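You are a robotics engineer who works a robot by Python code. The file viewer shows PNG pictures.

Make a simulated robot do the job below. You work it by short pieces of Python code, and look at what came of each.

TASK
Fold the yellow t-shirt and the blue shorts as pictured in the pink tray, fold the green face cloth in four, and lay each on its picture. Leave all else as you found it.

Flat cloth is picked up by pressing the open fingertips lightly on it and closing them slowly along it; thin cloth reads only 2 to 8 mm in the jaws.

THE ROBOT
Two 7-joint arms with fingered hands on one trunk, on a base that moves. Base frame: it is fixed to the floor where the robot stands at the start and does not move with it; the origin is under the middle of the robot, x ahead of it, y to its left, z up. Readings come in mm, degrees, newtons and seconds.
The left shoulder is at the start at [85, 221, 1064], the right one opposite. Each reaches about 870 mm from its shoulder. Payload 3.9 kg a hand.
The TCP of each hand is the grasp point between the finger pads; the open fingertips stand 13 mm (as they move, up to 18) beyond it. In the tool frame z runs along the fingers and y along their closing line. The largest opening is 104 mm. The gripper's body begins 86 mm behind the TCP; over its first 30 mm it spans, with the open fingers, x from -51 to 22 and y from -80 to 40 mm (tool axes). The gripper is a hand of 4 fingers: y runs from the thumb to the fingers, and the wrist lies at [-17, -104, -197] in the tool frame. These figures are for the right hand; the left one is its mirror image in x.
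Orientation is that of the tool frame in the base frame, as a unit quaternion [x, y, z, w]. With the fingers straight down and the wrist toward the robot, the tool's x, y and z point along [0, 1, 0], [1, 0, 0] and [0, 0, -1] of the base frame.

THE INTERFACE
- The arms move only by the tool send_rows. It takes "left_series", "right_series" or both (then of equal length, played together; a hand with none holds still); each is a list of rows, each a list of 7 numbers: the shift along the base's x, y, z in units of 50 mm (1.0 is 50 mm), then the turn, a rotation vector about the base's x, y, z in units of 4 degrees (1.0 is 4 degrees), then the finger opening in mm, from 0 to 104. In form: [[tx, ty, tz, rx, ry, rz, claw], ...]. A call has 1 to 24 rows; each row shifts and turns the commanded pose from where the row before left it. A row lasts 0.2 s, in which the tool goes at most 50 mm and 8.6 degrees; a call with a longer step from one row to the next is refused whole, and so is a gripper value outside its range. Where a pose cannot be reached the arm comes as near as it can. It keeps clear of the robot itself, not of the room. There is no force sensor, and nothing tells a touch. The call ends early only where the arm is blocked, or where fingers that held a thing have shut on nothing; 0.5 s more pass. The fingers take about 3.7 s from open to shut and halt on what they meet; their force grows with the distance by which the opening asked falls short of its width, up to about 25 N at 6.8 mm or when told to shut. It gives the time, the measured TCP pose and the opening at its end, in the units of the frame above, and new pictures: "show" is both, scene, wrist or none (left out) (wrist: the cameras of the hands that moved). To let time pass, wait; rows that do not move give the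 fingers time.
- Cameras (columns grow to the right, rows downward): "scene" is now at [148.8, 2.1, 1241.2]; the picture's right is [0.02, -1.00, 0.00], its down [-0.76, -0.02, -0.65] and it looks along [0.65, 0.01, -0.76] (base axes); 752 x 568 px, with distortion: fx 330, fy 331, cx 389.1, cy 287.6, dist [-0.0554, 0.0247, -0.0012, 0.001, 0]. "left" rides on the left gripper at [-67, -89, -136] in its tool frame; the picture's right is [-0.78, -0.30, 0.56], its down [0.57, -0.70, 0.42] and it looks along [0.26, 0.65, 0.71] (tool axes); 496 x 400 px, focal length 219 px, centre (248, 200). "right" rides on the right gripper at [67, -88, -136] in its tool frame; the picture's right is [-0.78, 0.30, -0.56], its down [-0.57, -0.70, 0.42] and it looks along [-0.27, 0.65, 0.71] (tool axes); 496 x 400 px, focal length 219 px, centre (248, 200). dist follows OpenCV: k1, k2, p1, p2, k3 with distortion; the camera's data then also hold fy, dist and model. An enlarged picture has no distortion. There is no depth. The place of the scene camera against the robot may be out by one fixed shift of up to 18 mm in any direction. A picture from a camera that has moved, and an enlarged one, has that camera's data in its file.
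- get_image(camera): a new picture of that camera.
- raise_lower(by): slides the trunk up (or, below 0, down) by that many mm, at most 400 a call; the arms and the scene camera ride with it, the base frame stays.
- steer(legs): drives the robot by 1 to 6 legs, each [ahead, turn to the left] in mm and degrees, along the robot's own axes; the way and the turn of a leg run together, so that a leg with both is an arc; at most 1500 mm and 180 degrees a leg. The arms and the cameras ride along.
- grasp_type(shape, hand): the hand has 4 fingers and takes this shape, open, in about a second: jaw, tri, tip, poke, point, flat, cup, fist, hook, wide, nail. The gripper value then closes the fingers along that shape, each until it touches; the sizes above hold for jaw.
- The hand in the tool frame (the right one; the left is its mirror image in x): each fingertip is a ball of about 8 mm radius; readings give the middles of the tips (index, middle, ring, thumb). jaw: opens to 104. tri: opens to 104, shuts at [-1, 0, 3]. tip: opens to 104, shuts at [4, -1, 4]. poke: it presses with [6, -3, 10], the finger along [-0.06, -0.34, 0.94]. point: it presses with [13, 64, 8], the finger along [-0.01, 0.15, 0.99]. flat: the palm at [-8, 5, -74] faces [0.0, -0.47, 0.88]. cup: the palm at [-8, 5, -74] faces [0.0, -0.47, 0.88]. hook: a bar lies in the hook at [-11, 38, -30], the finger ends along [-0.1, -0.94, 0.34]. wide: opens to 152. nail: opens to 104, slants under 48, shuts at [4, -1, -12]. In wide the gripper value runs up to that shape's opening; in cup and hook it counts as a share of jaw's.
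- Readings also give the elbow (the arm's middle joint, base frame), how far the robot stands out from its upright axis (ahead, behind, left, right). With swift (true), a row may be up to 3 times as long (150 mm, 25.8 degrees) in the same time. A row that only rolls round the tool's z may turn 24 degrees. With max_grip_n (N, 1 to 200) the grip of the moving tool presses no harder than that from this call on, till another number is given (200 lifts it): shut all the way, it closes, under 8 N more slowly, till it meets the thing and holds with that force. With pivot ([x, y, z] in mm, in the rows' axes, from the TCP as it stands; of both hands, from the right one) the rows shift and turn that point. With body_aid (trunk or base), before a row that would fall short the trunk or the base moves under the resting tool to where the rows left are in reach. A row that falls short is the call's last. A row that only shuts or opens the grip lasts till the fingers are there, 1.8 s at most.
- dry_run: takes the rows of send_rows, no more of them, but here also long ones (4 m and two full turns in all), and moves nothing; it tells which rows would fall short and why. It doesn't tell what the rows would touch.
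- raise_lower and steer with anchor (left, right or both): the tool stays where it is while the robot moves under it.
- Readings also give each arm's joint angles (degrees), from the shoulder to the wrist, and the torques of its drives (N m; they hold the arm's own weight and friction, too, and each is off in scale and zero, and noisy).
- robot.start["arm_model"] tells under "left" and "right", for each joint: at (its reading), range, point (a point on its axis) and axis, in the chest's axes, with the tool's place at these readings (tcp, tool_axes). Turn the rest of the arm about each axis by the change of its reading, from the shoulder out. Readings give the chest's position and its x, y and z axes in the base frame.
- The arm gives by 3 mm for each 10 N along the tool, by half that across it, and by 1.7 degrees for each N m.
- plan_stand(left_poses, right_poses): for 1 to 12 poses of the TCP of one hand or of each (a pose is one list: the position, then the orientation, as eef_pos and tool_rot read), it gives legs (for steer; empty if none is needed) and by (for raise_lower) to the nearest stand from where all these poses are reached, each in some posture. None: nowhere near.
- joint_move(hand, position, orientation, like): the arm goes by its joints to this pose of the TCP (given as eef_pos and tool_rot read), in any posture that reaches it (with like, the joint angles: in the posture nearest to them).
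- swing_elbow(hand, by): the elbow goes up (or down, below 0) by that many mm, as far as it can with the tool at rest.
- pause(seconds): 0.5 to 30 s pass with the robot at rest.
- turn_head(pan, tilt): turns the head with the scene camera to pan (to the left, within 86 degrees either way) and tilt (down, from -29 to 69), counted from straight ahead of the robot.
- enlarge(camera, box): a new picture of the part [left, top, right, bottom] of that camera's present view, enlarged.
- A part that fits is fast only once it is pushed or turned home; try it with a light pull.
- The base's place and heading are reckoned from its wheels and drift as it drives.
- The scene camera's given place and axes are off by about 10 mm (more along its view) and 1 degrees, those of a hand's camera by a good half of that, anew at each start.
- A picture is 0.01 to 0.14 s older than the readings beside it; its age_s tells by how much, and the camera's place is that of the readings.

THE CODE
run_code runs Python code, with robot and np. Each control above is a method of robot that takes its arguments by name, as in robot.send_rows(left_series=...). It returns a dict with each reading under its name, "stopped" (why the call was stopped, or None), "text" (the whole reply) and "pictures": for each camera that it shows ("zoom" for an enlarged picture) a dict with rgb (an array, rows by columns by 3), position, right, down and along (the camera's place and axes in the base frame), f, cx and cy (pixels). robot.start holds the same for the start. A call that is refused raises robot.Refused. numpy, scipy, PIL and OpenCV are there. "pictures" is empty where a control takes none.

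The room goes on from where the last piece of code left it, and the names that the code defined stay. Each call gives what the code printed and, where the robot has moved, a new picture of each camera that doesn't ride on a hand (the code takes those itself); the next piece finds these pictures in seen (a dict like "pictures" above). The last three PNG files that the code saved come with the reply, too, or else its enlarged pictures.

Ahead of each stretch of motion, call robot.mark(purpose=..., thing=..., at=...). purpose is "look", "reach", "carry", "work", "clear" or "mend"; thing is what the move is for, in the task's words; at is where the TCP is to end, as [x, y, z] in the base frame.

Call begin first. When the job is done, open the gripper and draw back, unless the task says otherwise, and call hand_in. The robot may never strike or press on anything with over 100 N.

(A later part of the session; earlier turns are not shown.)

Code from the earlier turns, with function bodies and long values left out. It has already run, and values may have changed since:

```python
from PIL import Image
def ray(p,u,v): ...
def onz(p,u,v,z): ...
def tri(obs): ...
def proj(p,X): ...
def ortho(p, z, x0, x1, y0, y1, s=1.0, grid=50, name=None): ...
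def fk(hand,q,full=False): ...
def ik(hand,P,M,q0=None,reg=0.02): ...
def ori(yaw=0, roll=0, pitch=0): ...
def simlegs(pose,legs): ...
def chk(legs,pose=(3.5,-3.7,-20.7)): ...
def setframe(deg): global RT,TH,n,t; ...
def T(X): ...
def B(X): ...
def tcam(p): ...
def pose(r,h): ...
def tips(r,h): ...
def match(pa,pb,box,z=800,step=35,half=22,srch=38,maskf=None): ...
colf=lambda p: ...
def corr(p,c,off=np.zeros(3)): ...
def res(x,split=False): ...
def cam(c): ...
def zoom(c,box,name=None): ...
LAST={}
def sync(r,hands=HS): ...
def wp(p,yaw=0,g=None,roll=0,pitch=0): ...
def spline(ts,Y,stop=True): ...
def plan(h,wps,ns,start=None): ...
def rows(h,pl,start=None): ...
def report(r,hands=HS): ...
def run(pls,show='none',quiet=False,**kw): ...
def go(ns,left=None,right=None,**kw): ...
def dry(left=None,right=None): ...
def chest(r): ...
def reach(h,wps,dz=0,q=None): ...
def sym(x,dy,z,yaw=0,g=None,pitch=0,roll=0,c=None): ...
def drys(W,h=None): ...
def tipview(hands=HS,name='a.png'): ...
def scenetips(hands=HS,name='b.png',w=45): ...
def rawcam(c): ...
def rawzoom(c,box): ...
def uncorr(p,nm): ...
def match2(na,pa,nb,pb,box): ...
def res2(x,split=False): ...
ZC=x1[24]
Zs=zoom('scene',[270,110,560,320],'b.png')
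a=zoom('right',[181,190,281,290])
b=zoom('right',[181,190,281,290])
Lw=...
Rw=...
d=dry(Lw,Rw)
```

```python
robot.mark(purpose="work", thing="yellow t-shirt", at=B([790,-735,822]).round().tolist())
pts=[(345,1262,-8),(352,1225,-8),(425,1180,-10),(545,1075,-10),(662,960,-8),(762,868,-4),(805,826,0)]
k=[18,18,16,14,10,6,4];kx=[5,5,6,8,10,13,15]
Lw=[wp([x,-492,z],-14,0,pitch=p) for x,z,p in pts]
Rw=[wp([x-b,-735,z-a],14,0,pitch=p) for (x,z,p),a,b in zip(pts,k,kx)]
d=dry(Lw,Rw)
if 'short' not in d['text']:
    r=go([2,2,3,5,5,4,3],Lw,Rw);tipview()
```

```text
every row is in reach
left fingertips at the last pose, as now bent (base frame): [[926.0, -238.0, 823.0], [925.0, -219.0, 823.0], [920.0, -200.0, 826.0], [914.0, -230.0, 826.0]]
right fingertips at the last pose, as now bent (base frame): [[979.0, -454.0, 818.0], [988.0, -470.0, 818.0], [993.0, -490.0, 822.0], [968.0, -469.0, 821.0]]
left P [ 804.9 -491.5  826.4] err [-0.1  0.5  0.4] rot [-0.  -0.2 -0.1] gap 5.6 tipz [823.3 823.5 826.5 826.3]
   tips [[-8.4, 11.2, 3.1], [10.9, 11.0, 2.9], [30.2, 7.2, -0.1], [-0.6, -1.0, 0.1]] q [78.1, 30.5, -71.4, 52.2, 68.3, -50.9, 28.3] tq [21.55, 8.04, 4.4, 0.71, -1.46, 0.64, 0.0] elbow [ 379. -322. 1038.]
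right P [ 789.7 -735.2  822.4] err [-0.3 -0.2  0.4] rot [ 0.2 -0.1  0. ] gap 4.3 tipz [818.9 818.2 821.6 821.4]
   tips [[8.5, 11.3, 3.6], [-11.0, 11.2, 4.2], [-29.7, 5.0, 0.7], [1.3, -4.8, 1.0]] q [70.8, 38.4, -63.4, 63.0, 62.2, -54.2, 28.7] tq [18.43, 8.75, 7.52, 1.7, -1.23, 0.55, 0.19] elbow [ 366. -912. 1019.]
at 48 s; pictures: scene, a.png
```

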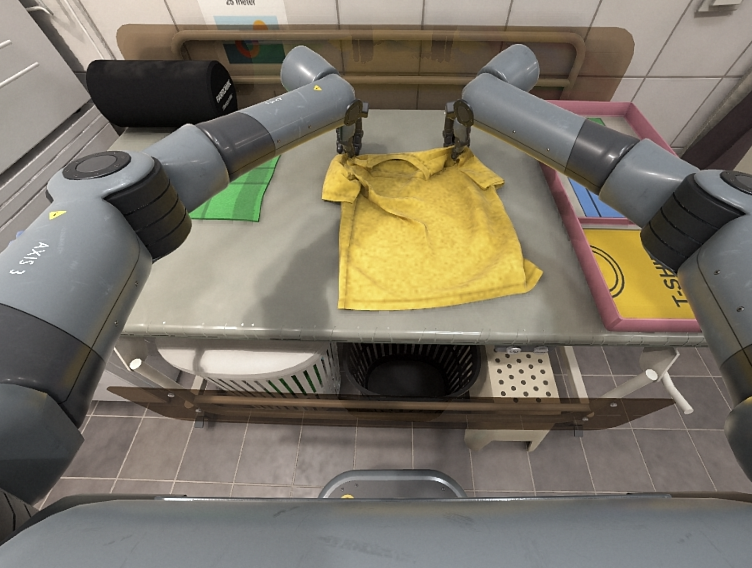

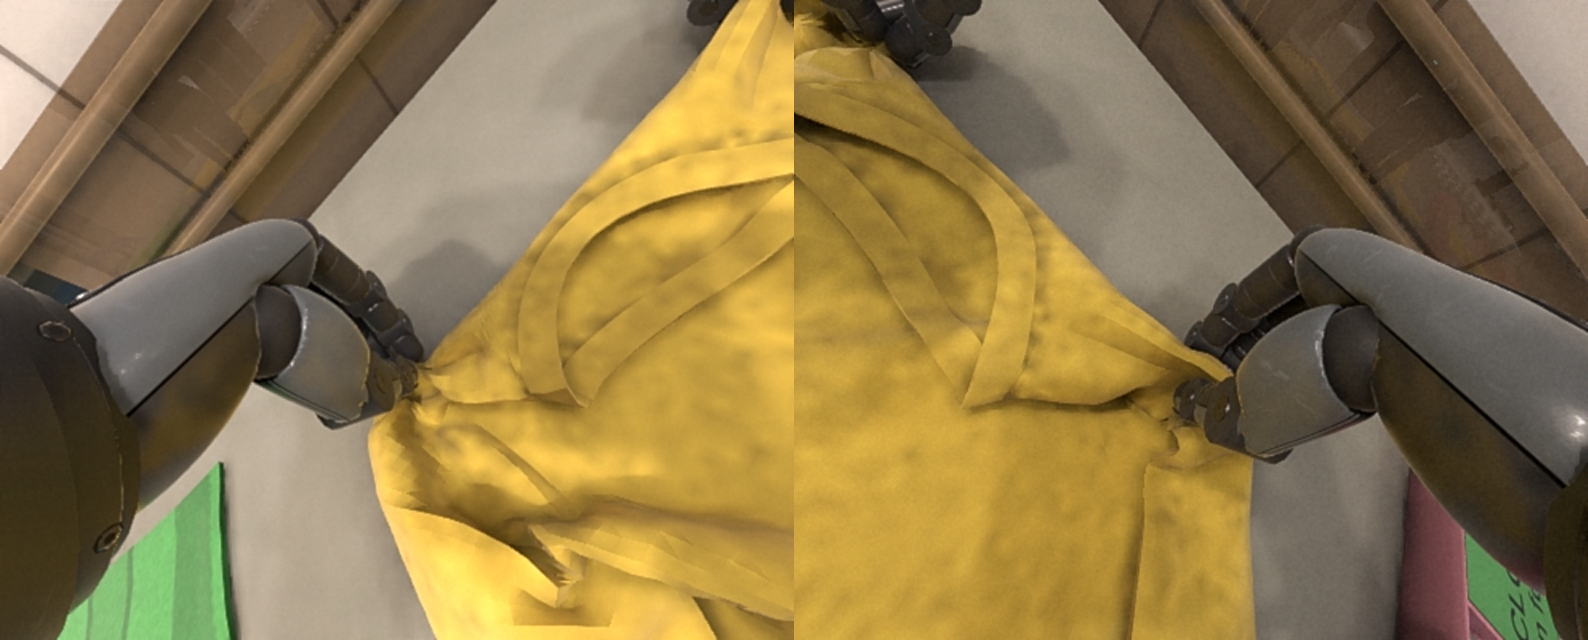

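```python
def top(box=(290,100,570,335),reg=(340,950,-920,-330),s=1.5,z=None):
    global Zs
    Zs=zoom('scene',box,'b.png');ortho(Zs,ZC if z is None else z,*reg,s=s,grid=50,name='o.png');return Zs
top();
```

```text
at 48 s; pictures: b.png, o.png
```

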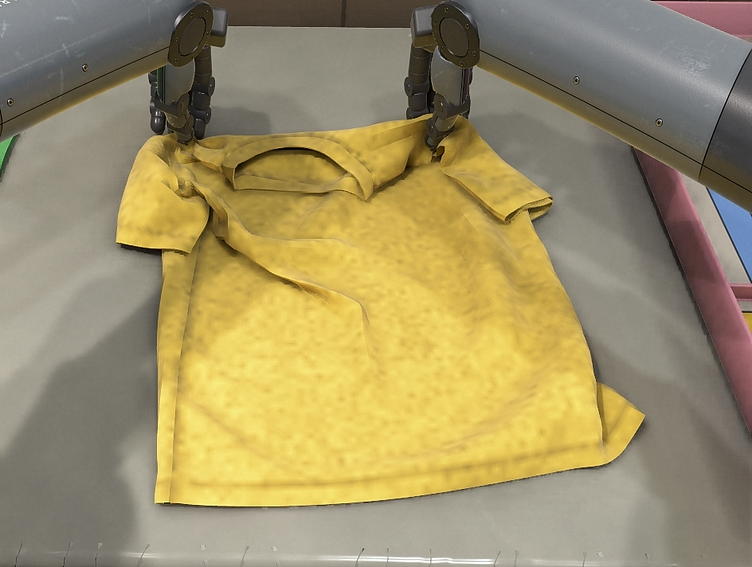

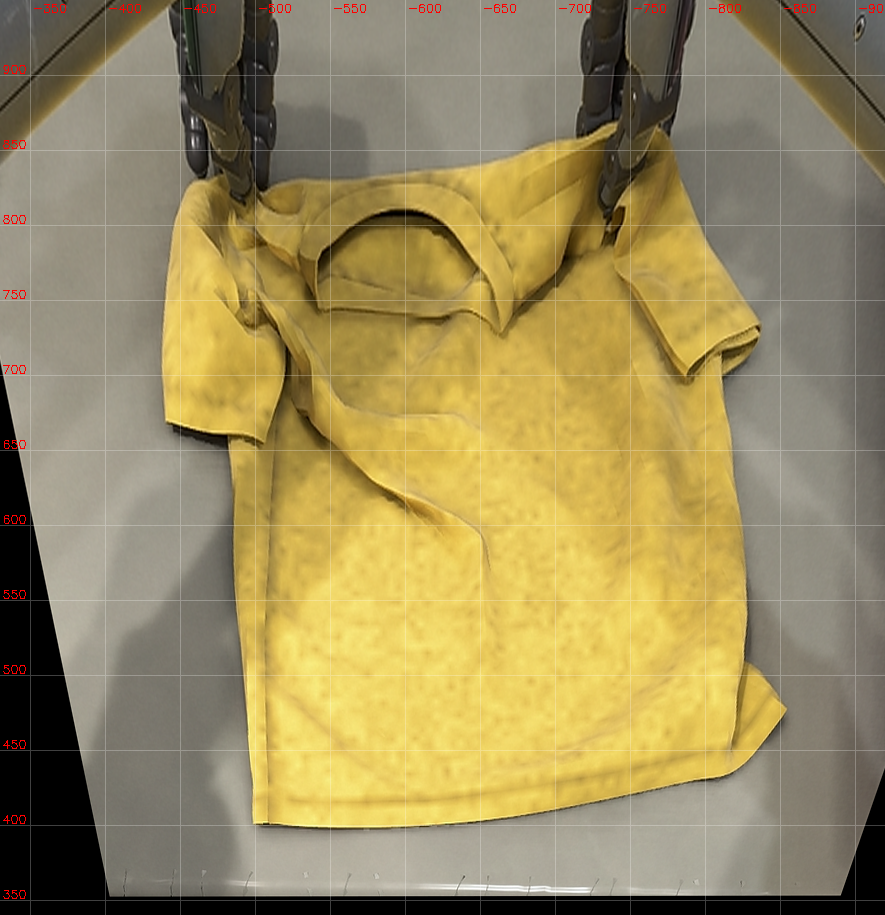

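```python
robot.mark(purpose="clear", thing="yellow t-shirt", at=B([790,-800,920]).round().tolist())
Lw=[wp([812,-488,824],-14,30,pitch=-4),wp([850,-478,828],-14,50,pitch=-16),wp([860,-460,870],-12,55,pitch=-20),wp([790,-400,930],-10,55,pitch=-10)]
Rw=[wp([800,-739,820],14,30,pitch=-4),wp([855,-752,823],14,50,pitch=-16),wp([865,-768,870],12,55,pitch=-20),wp([790,-820,930],10,55,pitch=-10)]
d=dry(Lw,Rw)
if 'short' not in d['text']:
    r=go([5,4,3,4],Lw,Rw,quiet=True);tipview();top()
```

```text
every row is in reach
left fingertips at the last pose, as now bent (base frame): [[885.0, -153.0, 929.0], [883.0, -134.0, 929.0], [876.0, -116.0, 931.0], [872.0, -147.0, 930.0]]
right fingertips at the last pose, as now bent (base frame): [[1006.0, -535.0, 929.0], [1013.0, -552.0, 928.0], [1016.0, -572.0, 931.0], [993.0, -549.0, 929.0]]
at 51 s; pictures: scene, a.png, b.png, o.png
```

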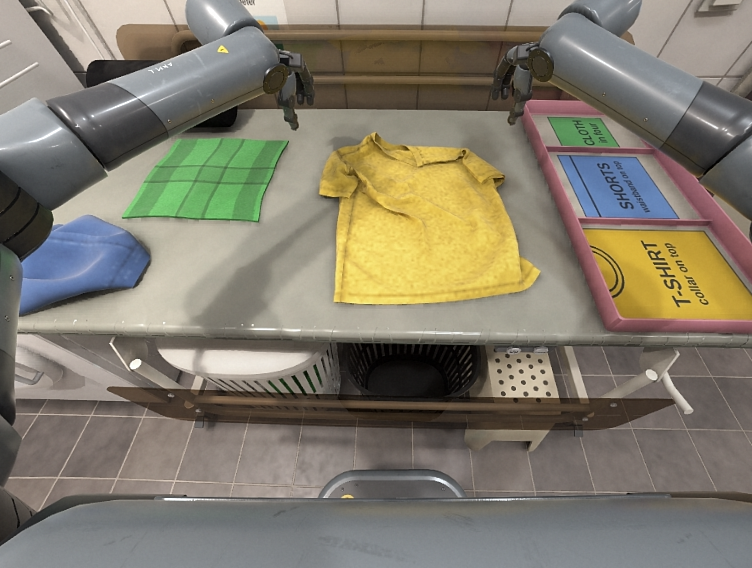

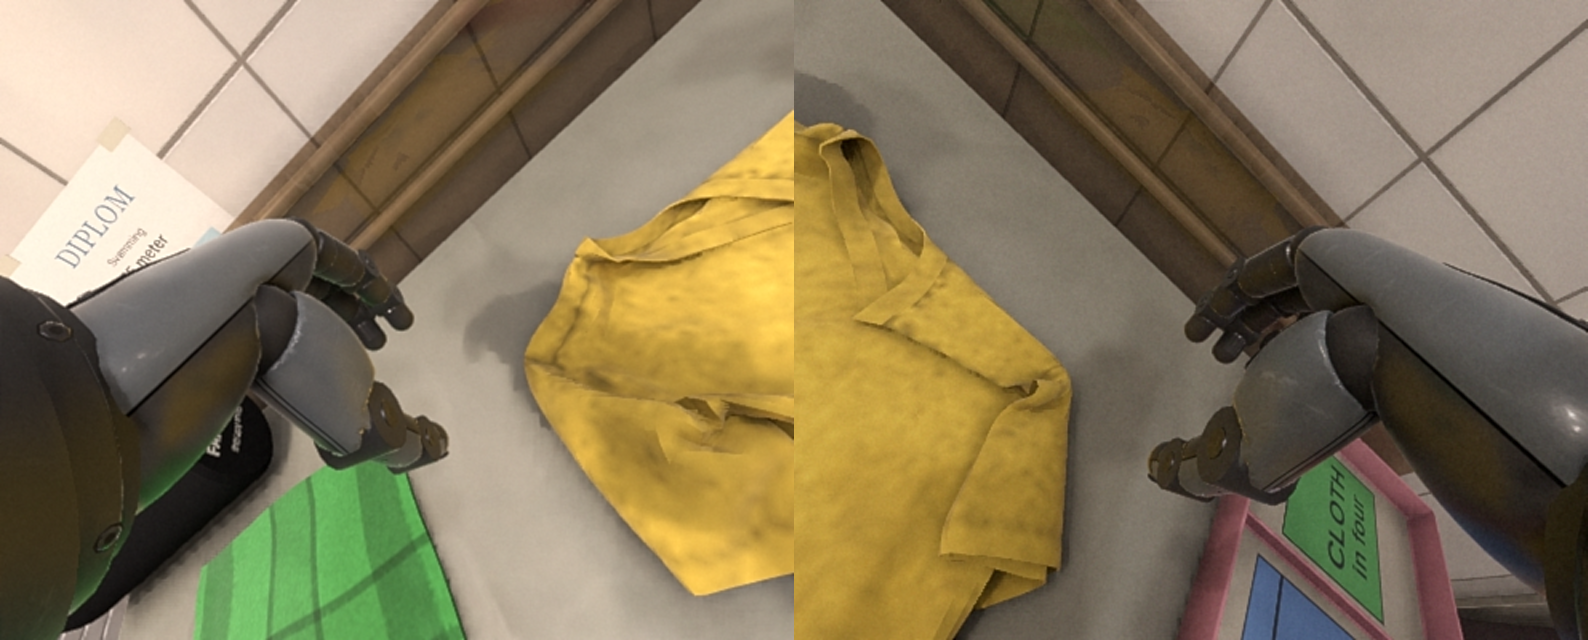

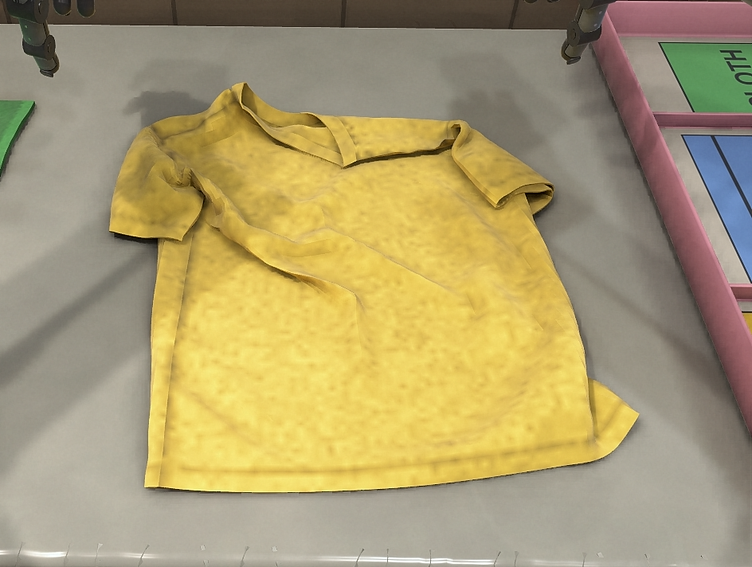

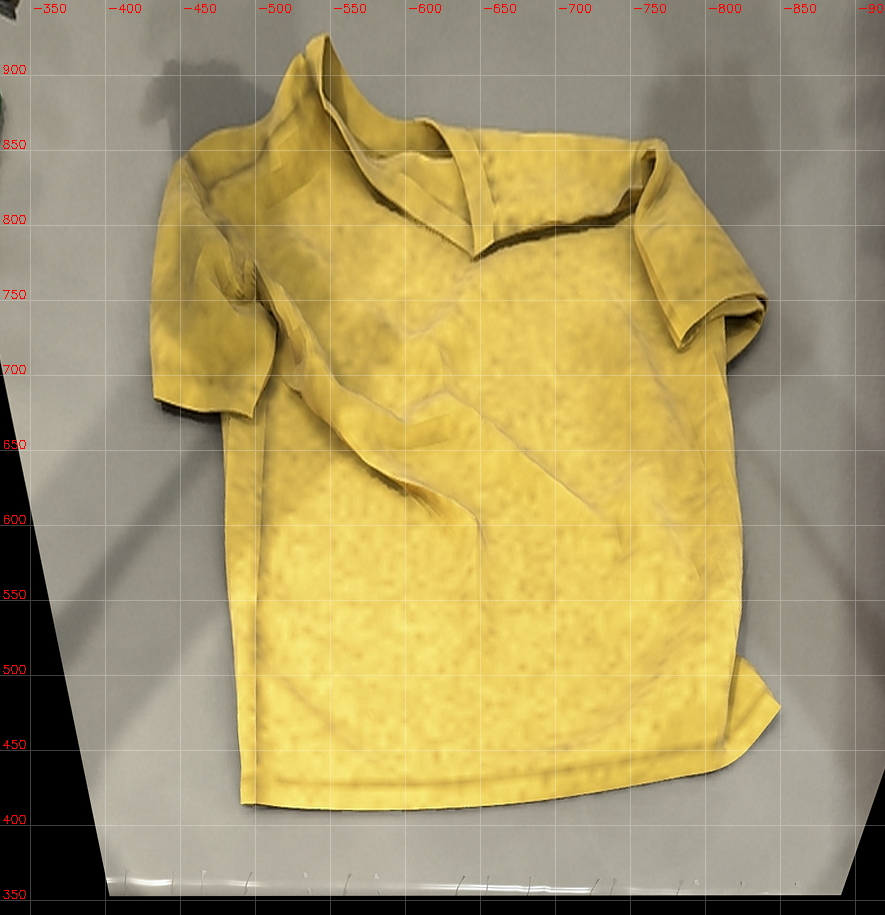

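```python
sync(LAST['r']) if False else None
Lw=[wp([470,-525,870],-60,56),wp([452,-530,812],-60,56),wp([408,-480,818],-60,0),wp([412,-520,880],-60,0),wp([412,-590,830],-60,0)]
Rw=[wp([490,-835,870],20,6),wp([474,-832,808],20,6),wp([425,-805,808],20,6),wp([440,-800,880],20,6),wp([740,-690,850],0,50)]
reach('left',Lw);reach('right',Rw)
d=dry(Lw,Rw)
```

```text
left [ 470. -525.  870.] q [ 66.  79. -65. 137.  80. -48.  17.] err 0 0.0 elbow [ 245. -128. 1091.]
left [ 452. -530.  812.] q [ 59.  76. -70. 139.  65. -45.  22.] err 0 0.0 elbow [ 244. -127. 1059.]
left [ 408. -480.  818.] q [   3.    3.  -12.  142.   33. -113.  -25.] err 2 0.3 elbow [ 121. -363.  771.]
left [ 412. -520.  880.] q [  18.   15.  -16.  142.   46. -113.   -3.] err 6 1.6 elbow [ 199. -312.  800.]
left [ 412. -590.  830.] q [  15.   15.  -33.  138.   32. -101.   -1.] err 0 0.0 elbow [ 180. -319.  791.]
right [ 490. -835.  870.] q [  5.  75.  -5. 140.  60. -70.  34.] err 0 0.0 elbow [  126. -1096.   984.]
right [ 474. -832.  808.] q [ -2.  72. -11. 141.  48. -64.  35.] err 0 0.0 elbow [  101. -1092.   962.]
right [ 425. -805.  808.] q [  -0.  -21.   -1.  142.   -7. -108.  -29.] err 2 0.8 elbow [ 107. -714.  788.]
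right [ 440. -800.  880.] q [  12.  -21.   -2.  142.  -14. -113.  -26.] err 13 4.6 elbow [ 156. -710.  799.]
right [ 740. -690.  850.] q [ 53.  -8.   5.  68. -13. -82.  14.] err 0 0.0 elbow [ 322. -736.  903.]
right hand would fall short: row 3, 4 (row 3: the arm would meet the robot's body; short by 3.0 mm and 0.0 degrees; another posture of the arm reaches the last pose; with body_aid the robot looks for a place from which the rows are in reach)
left fingertips at the last pose, as now bent (base frame): [[587.0, -472.0, 826.0], [602.0, -456.0, 826.0], [617.0, -440.0, 830.0], [542.0, -416.0, 827.0]]
right fingertips at the last pose, as now bent (base frame): [[942.0, -419.0, 846.0], [948.0, -439.0, 846.0], [955.0, -460.0, 850.0], [877.0, -449.0, 847.0]]
at 51 s; pictures: scene
```

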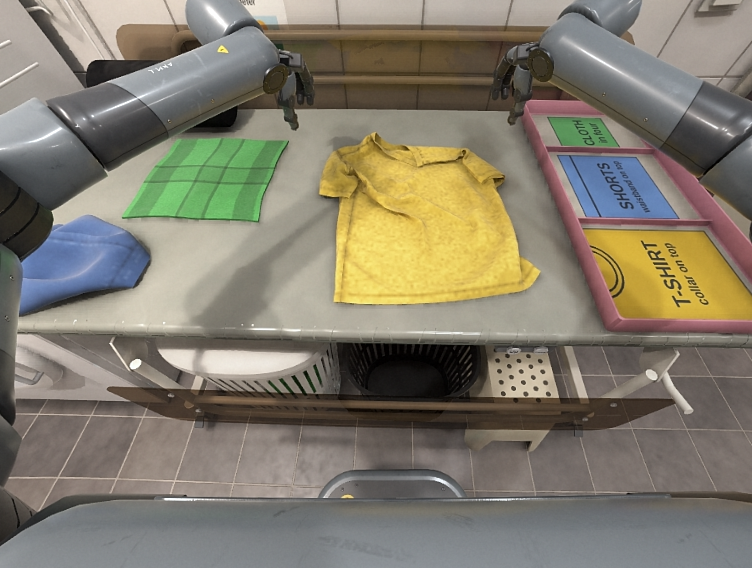

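```python
def dry(left=None,right=None):
    d=robot.dry_run(**{h+'_series':rows(h,[(P,M,g if g is not None else 40) for P,M,g in w]) for h,w in (('left',left),('right',right)) if w})
    print('\n'.join(l for l in d['text'].split('\n') if 'fingertips' not in l));return 'short' not in d['text']
for yw in [50,65]:
    Rw=[wp([490,-835,870],yw,6),wp([474,-832,808],yw,6),wp([425,-805,808],yw,6),wp([450,-800,860],yw,6),wp([740,-690,850],0,50)]
    dry(Lw,Rw)
# left fold with right hand on the sleeve
Lw2=[wp([470,-525,870],-60,56),wp([452,-530,812],-60,56),wp([410,-480,818],-60,0),wp([410,-480,818],-60,0),wp([412,-520,880],-60,0),wp([412,-590,830],-60,0)]
Rw2=[wp([490,-835,870],50,6),wp([650,-700,870],30,6),wp([700,-560,870],30,6),wp([690,-450,808],30,6),wp([690,-520,900],30,6),wp([690,-600,830],30,50)]
dry(Lw2,Rw2)
```

```text
every row is in reach
every row is in reach
every row is in reach
at 51 s; pictures: scene
```

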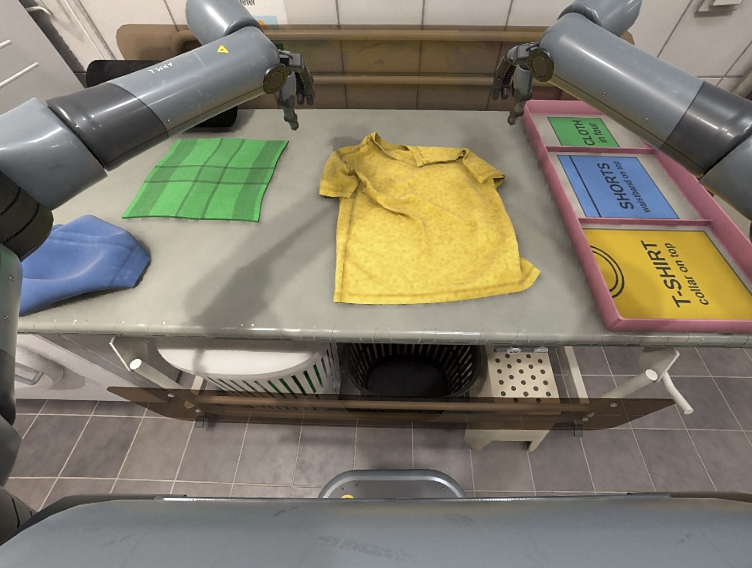

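```python
OXY={'left':np.array([-7,0,0.]),'right':np.array([-2.5,2.5,0.])}
ZT={'left':816.,'right':811.}   # told TCP height at first touch on two layers
def W(h,x,y,dz,yaw=0,g=None,roll=0,pitch=0): return wp(np.array([x,y,ZT[h]+dz])-OXY[h],yaw,g,roll,pitch)
def WL(*a,**k): return W('left',*a,**k)
def WR(*a,**k): return W('right',*a,**k)
def mark(purpose,thing,w): robot.mark(purpose=purpose,thing=thing,at=B(w[0]).round().tolist())
Lw=[WL(452,-529,30,-60,56,pitch=-2),WL(450,-530,-3.5,-60,56,pitch=-2)]
Rw=[WR(474,-830,30,55,10),WR(474,-830,-3,55,10)]
mark("reach","yellow t-shirt",Lw[-1])
r=go([12,3],Lw,Rw);tipview()
```

```text
left P [ 456.2 -530.6  816.4] err [-0.8 -0.6  3.9] rot [ 0.3 -0.2 -0. ] gap 54.9 tipz [813.4 813.2 818.4 812.2]
   tips [[-9.9, 34.9, 4.1], [10.8, 35.4, 4.4], [33.7, 35.3, -0.7], [0.9, -37.0, 3.0]] q [57.6, 76.7, -68.8, 138.7, 64.7, -43.3, 21.5] tq [8.45, 5.36, 2.75, 0.41, -0.22, -0.2, -0.19] elbow [ 241. -125. 1058.]
right P [ 475.8 -831.5  810.3] err [-0.7  1.   2.3] rot [ 0.3 -0.2  0.2] gap 8.1 tipz [806.8 806.3 811.  808.1]
   tips [[7.9, 9.8, 3.6], [-11.1, 10.9, 4.1], [-30.9, 13.0, -0.7], [0.0, -8.6, 2.1]] q [36.7, 100.5, -47.9, 133.0, 99.9, -36.6, -14.8] tq [7.16, 9.55, 6.05, -1.0, -0.59, -0.09, 0.13] elbow [  142. -1098.  1115.]
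at 55 s; pictures: scene, a.png
```

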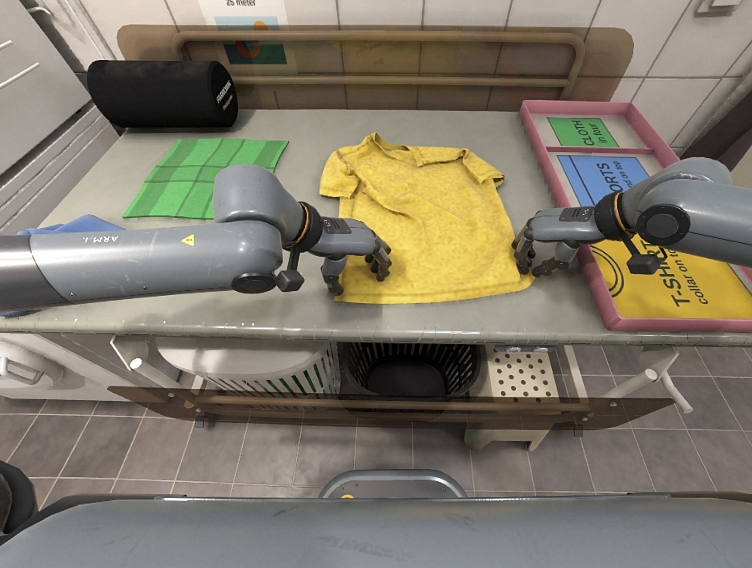

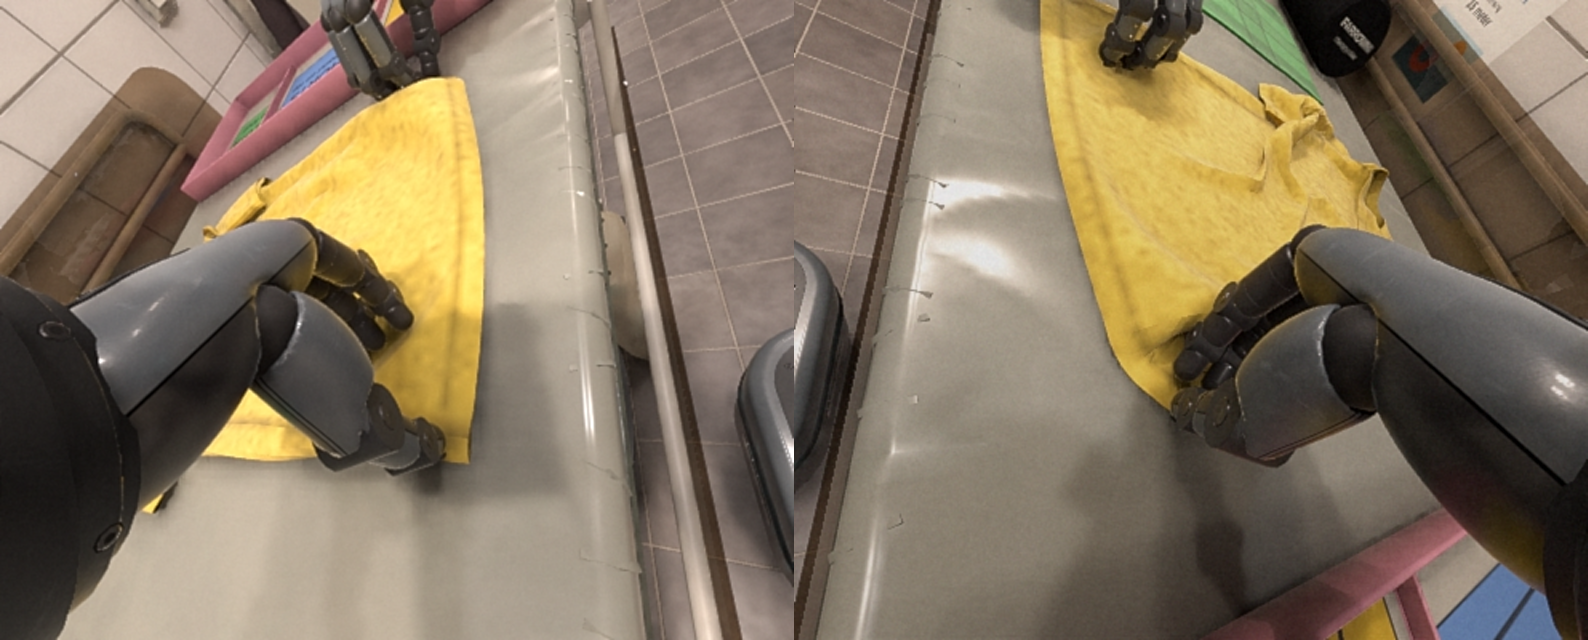

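```python
Lw=[WL(450,-530,-3.5,-60,0,pitch=-2),WL(450,-530,-3.5,-60,0,pitch=-2),WL(440,-520,4,-60,0),WL(420,-498,5,-60,0)]
Rw=[WR(474,-830,-3,55,10),WR(474,-830,-3,55,10),WR(456,-824,-3,55,10),WR(422,-808,-3,55,10)]
mark("work","yellow t-shirt",Lw[-1])
r=go([13,3,2,4],Lw,Rw);tipview();top();
```

```text
left P [ 426.2 -498.3  821.2] err [-0.8 -0.3  0.2] rot [ 0.1 -0.1 -0.1] gap 8.8 tipz [816.9 818.3 820.7 820.9]
   tips [[-7.5, 13.5, 4.3], [10.8, 13.0, 2.9], [29.5, 7.9, 0.6], [-1.5, -4.4, 0.3]] q [26.9, 71.1, -36.2, 143.8, 66.5, -60.4, 11.0] tq [10.1, 7.84, 4.98, 2.2, -1.2, 0.32, -0.12] elbow [ 188. -113.  979.]
right P [ 424.9 -809.4  810.7] err [0.4 1.1 2.7] rot [ 0.4 -0.5 -0. ] gap 6.4 tipz [806.2 806.7 810.6 808.1]
   tips [[8.3, 9.6, 4.6], [-11.1, 10.9, 4.1], [-29.9, 6.0, 0.2], [0.1, -9.3, 2.5]] q [17.8, 108.5, -32.0, 144.1, 93.8, -29.4, -6.0] tq [4.92, 11.38, 4.48, -1.0, -0.49, -0.35, 0.03] elbow [  114. -1094.  1144.]
at 62 s; pictures: scene, a.png, b.png, o.png
```

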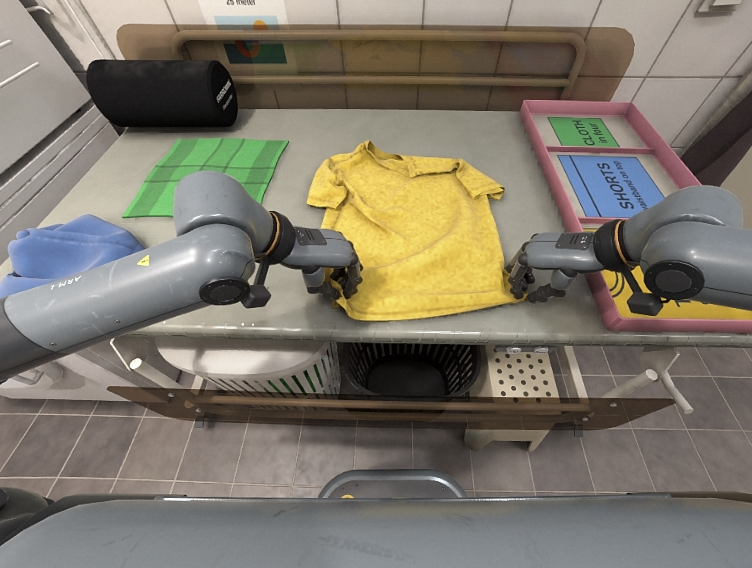

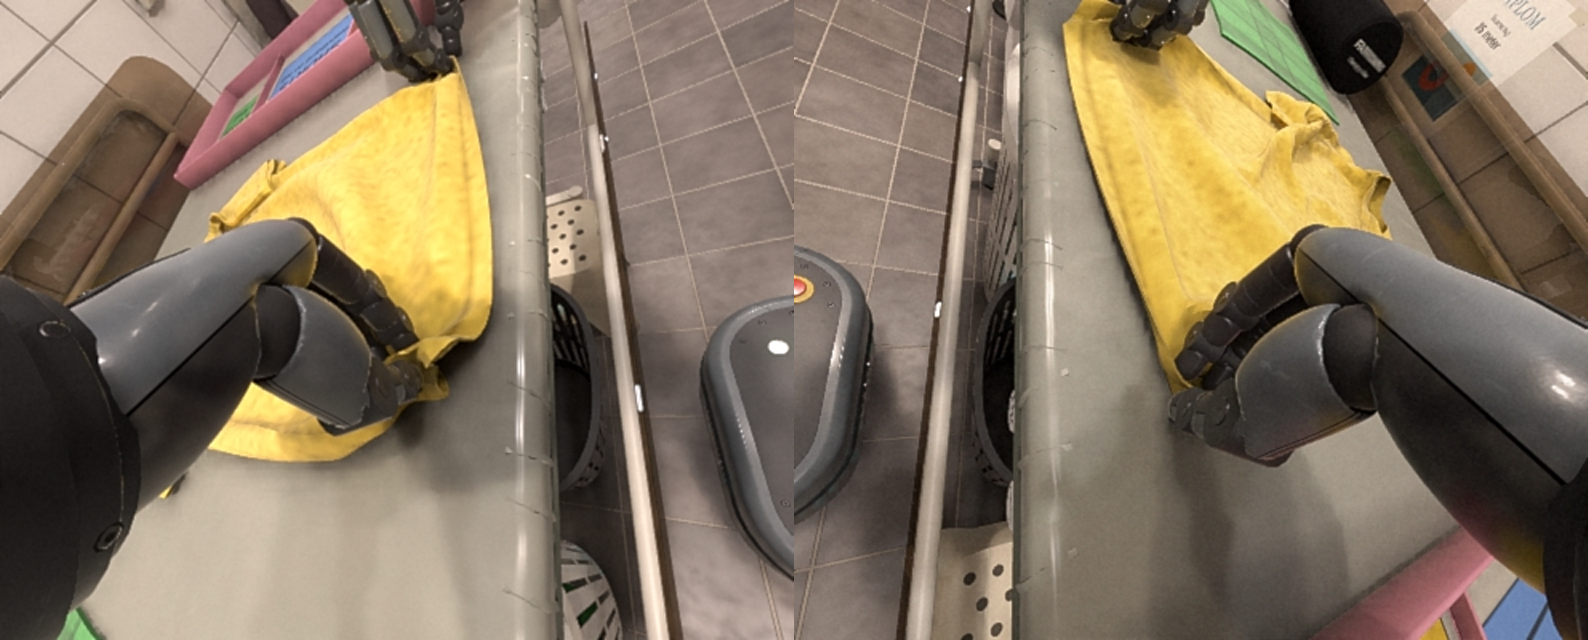

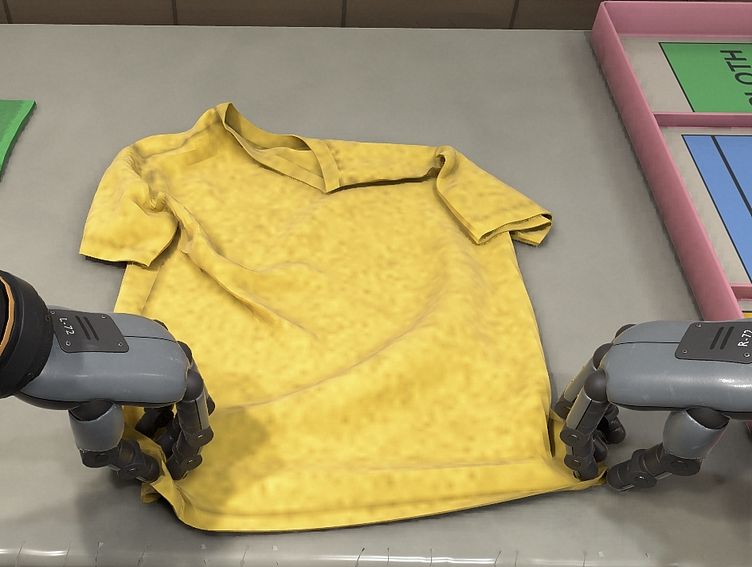

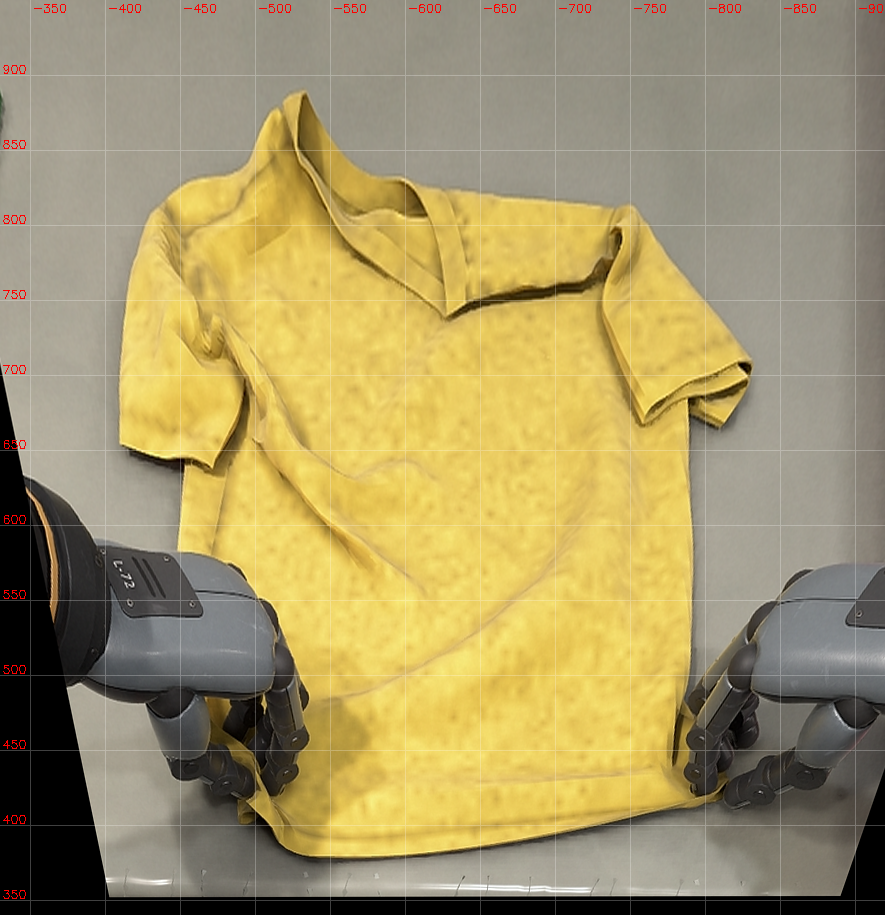

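```python
print(ori(90,20)[:,2],ori(90,-20)[:,2])
for yaw,roll in [(90,0),(80,0),(80,-8),(70,0),(60,0)]:
    print(yaw,roll);dry(None,[WR(470,-790,50,55),WR(770,-672,35,yaw,roll=roll),WR(770,-672,2,yaw,roll=roll),WR(800,-672,45,yaw-15,roll=-15),WR(875,-672,20,45,roll=-25,pitch=-20)])
```

```text
[-0.34  0.   -0.94] [ 0.34 -0.   -0.94]
90 0
right hand would fall short: row 2, 3, 4 (row 2: the arm is stretched; short by 43.0 mm and 5.0 degrees; another posture of the arm reaches the last pose; with body_aid the robot looks for a place from which the rows are in reach)
80 0
right hand would fall short: row 2, 3, 4 (row 2: the arm is stretched; short by 28.0 mm and 2.0 degrees; another posture of the arm reaches the last pose; with body_aid the robot looks for a place from which the rows are in reach)
80 -8
right hand would fall short: row 2, 3 (row 2: the arm is stretched; short by 4.0 mm and 0.0 degrees; another posture of the arm reaches the last pose; with body_aid the robot looks for a place from which the rows are in reach)
70 0
right hand would fall short: row 2, 3 (row 2: the arm is stretched; short by 12.0 mm and 1.0 degrees; another posture of the arm reaches the last pose; with body_aid the robot looks for a place from which the rows are in reach)
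60 0
every row is in reach
at 62 s; pictures: scene
```

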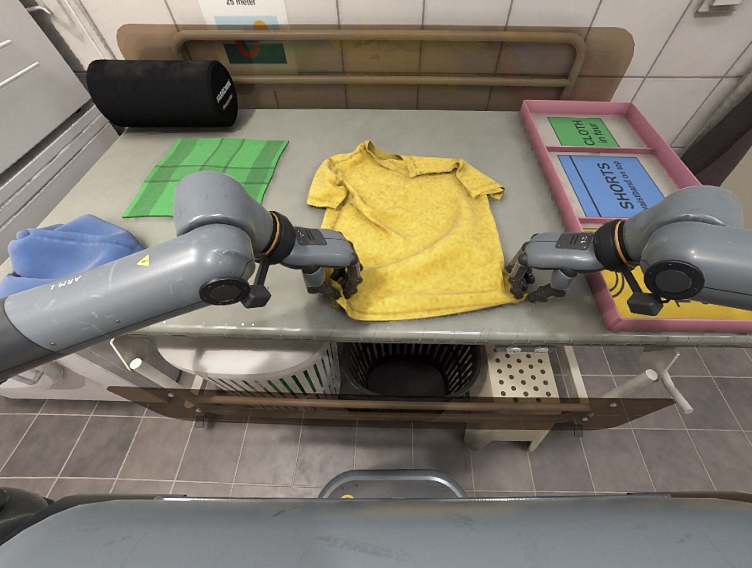

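```python
Rw=[WR(450,-800,40,55,20),WR(766,-664,35,58,44,roll=-3,pitch=-1.5),WR(770,-662,3,58,44,roll=-3,pitch=-1.5)]
mark("reach","yellow t-shirt",Rw[-1])
if dry(None,Rw): r=go([3,11,3],None,Rw);tipview(['right']);top()
```

```text
every row is in reach
right P [ 772.5 -664.5  813.5] err [ 0.   0.  -0.5] rot [ 0.1  0.  -0.3] gap 43.8 tipz [810.3 810.6 816.2 808.9]
   tips [[8.9, 29.9, 3.6], [-11.6, 29.6, 4.3], [-32.5, 30.0, -0.2], [-0.2, -30.8, 3.8]] q [72.1, 26.0, -49.0, 46.7, 83.1, -59.9, -33.5] tq [19.13, 7.76, 5.29, 4.35, -0.55, 0.47, 0.22] elbow [ 379. -853. 1011.]
at 67 s; pictures: scene, a.png, b.png, o.png
```

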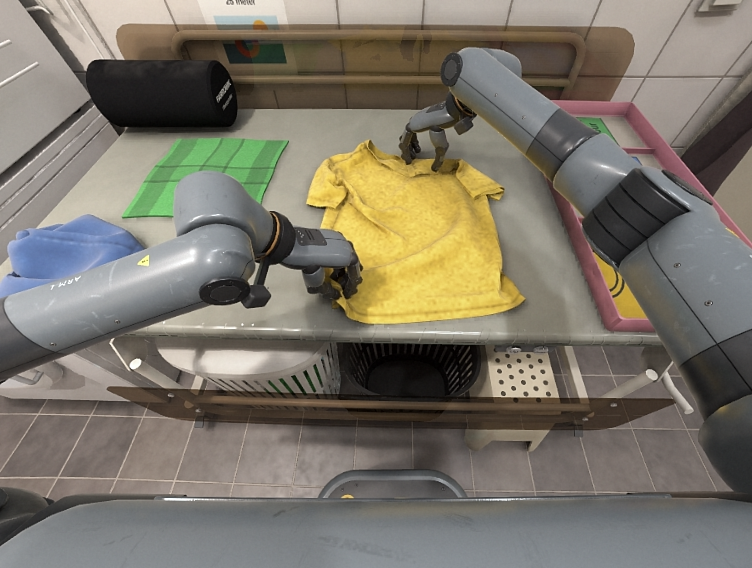

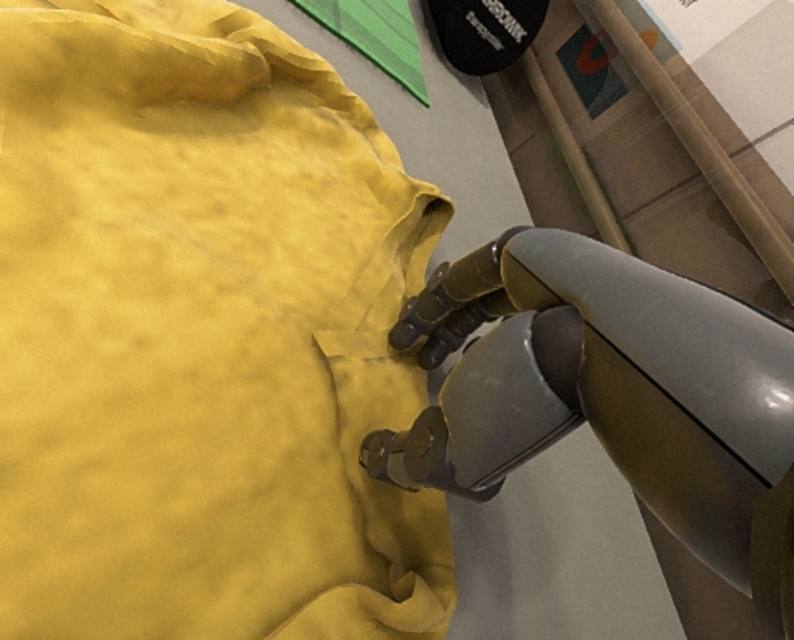

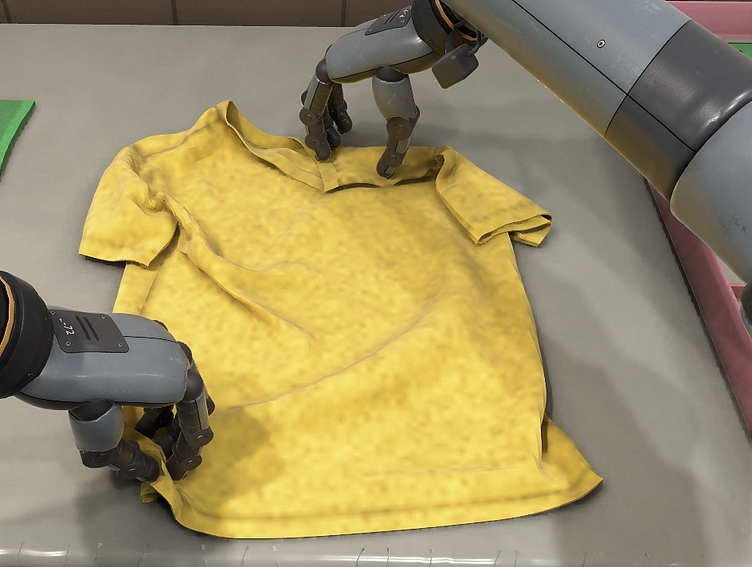

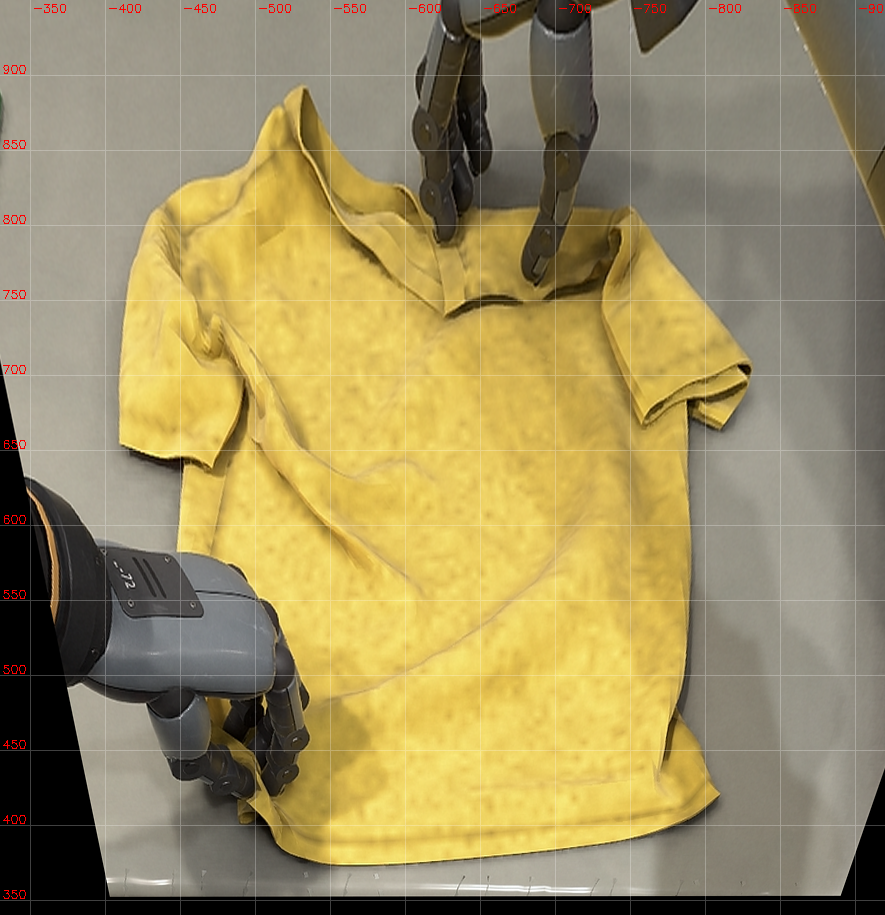

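```python
Rw=[WR(767,-662,-0.5,58,42,roll=-2,pitch=-1),WR(767,-662,-0.5,58,0,roll=-2,pitch=-1),WR(767,-662,-0.5,58,0,roll=-2,pitch=-1),WR(778,-662,32,52,0,roll=-10,pitch=-3)]
mark("work","yellow t-shirt",Rw[-1])
r=go([1,10,3,3],None,Rw);tipview(['right']);top();
```

```text
right P [ 780.9 -664.1  843.4] err [0.4 0.4 0.4] rot [-0.1  0.1 -0. ] gap 6.9 tipz [838.3 842.  848.7 843.4]
   tips [[7.3, 11.9, 4.5], [-10.5, 12.5, 3.9], [-30.4, 6.2, 0.3], [1.3, -4.3, -0.4]] q [71.1, 32.1, -54.3, 60.4, 73.7, -54.4, -17.9] tq [18.73, 8.04, 7.34, 3.38, -0.82, 0.6, 0.11] elbow [ 374. -883. 1014.]
at 72 s; pictures: scene, a.png, b.png, o.png
```

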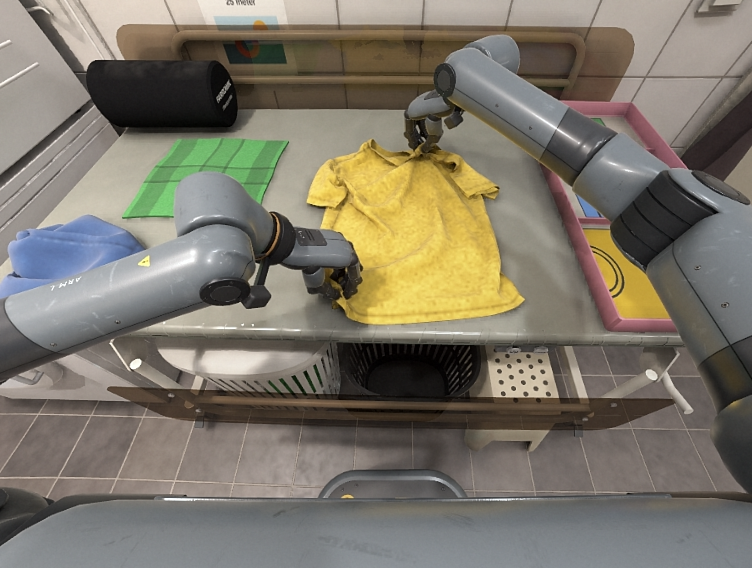

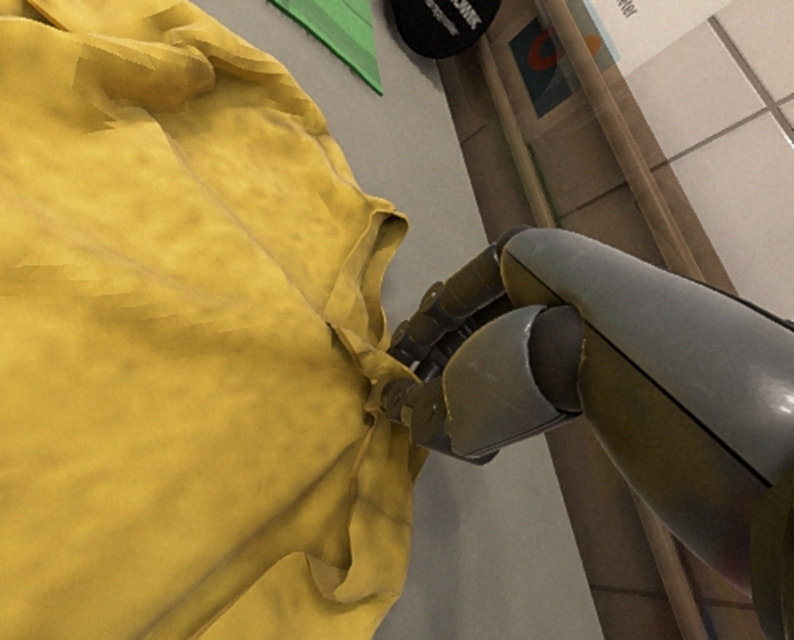

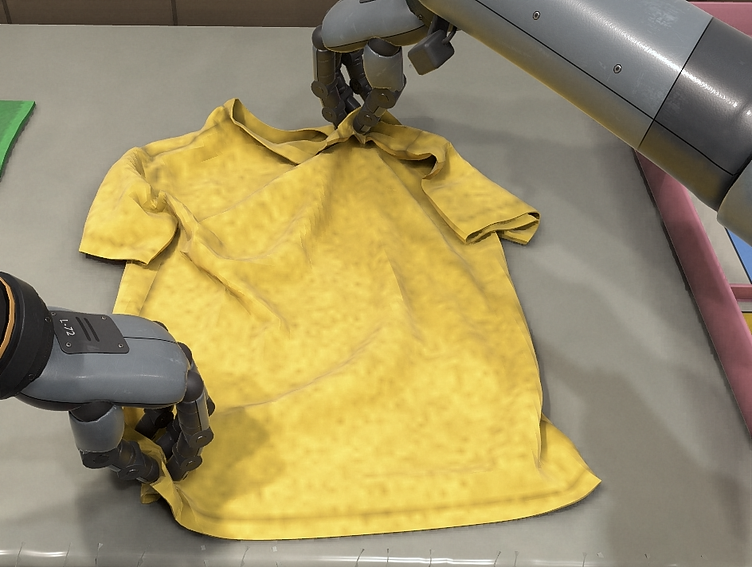

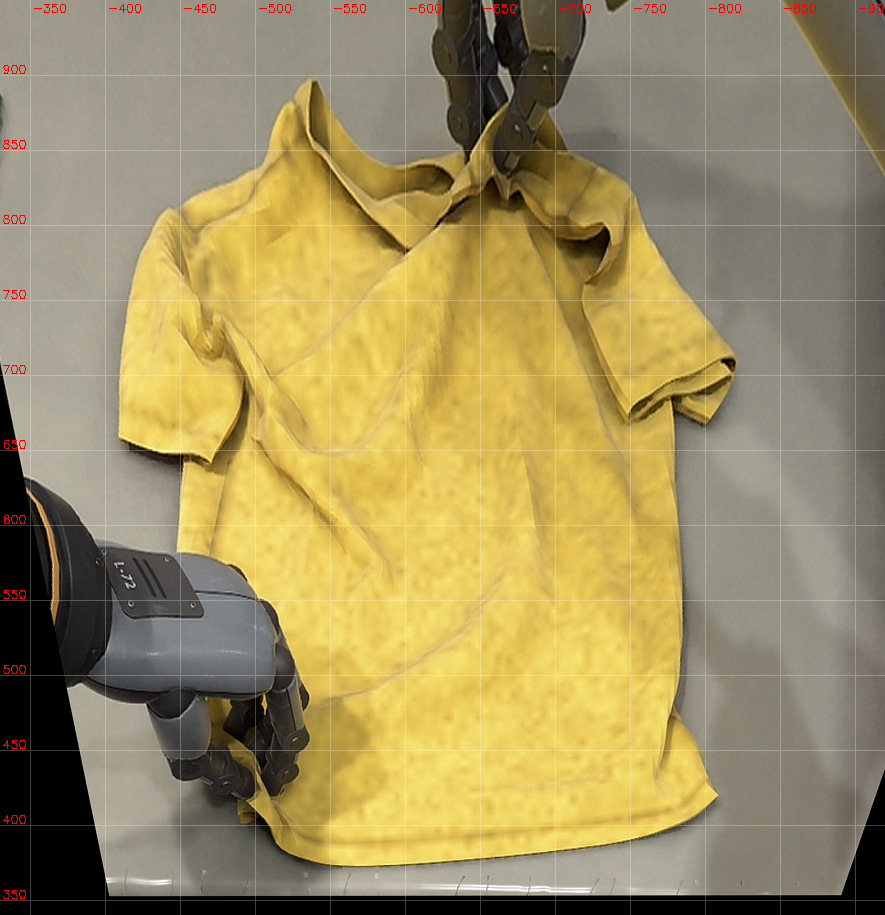

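```python
Rw=[WR(776,-674,12,52,0,roll=-6,pitch=-3),WR(774,-676,13,52,40,roll=-6,pitch=-3),WR(765,-674,52,35,60,roll=-4,pitch=-10),WR(738,-672,50,8,64,pitch=-22)]
mark("mend","yellow t-shirt",Rw[-1])
r=go([2,7,4,5],None,Rw);tipview(['right']);top();
```

```text
right P [ 741.  -674.   861.4] err [0.5 0.5 0.4] rot [-0.  -0.1  0. ] gap 62.6 tipz [872.8 873.  876.3 843.3]
   tips [[10.3, 39.1, 3.6], [-10.6, 39.0, 3.3], [-33.2, 39.4, 0.0], [-0.3, -40.7, 3.0]] q [50.8, 39.5, -50.9, 92.9, 16.3, -57.2, 58.5] tq [15.69, 5.4, 8.13, 4.29, -1.34, 0.45, 0.12] elbow [ 321. -946.  939.]
at 77 s; pictures: scene, a.png, b.png, o.png
```

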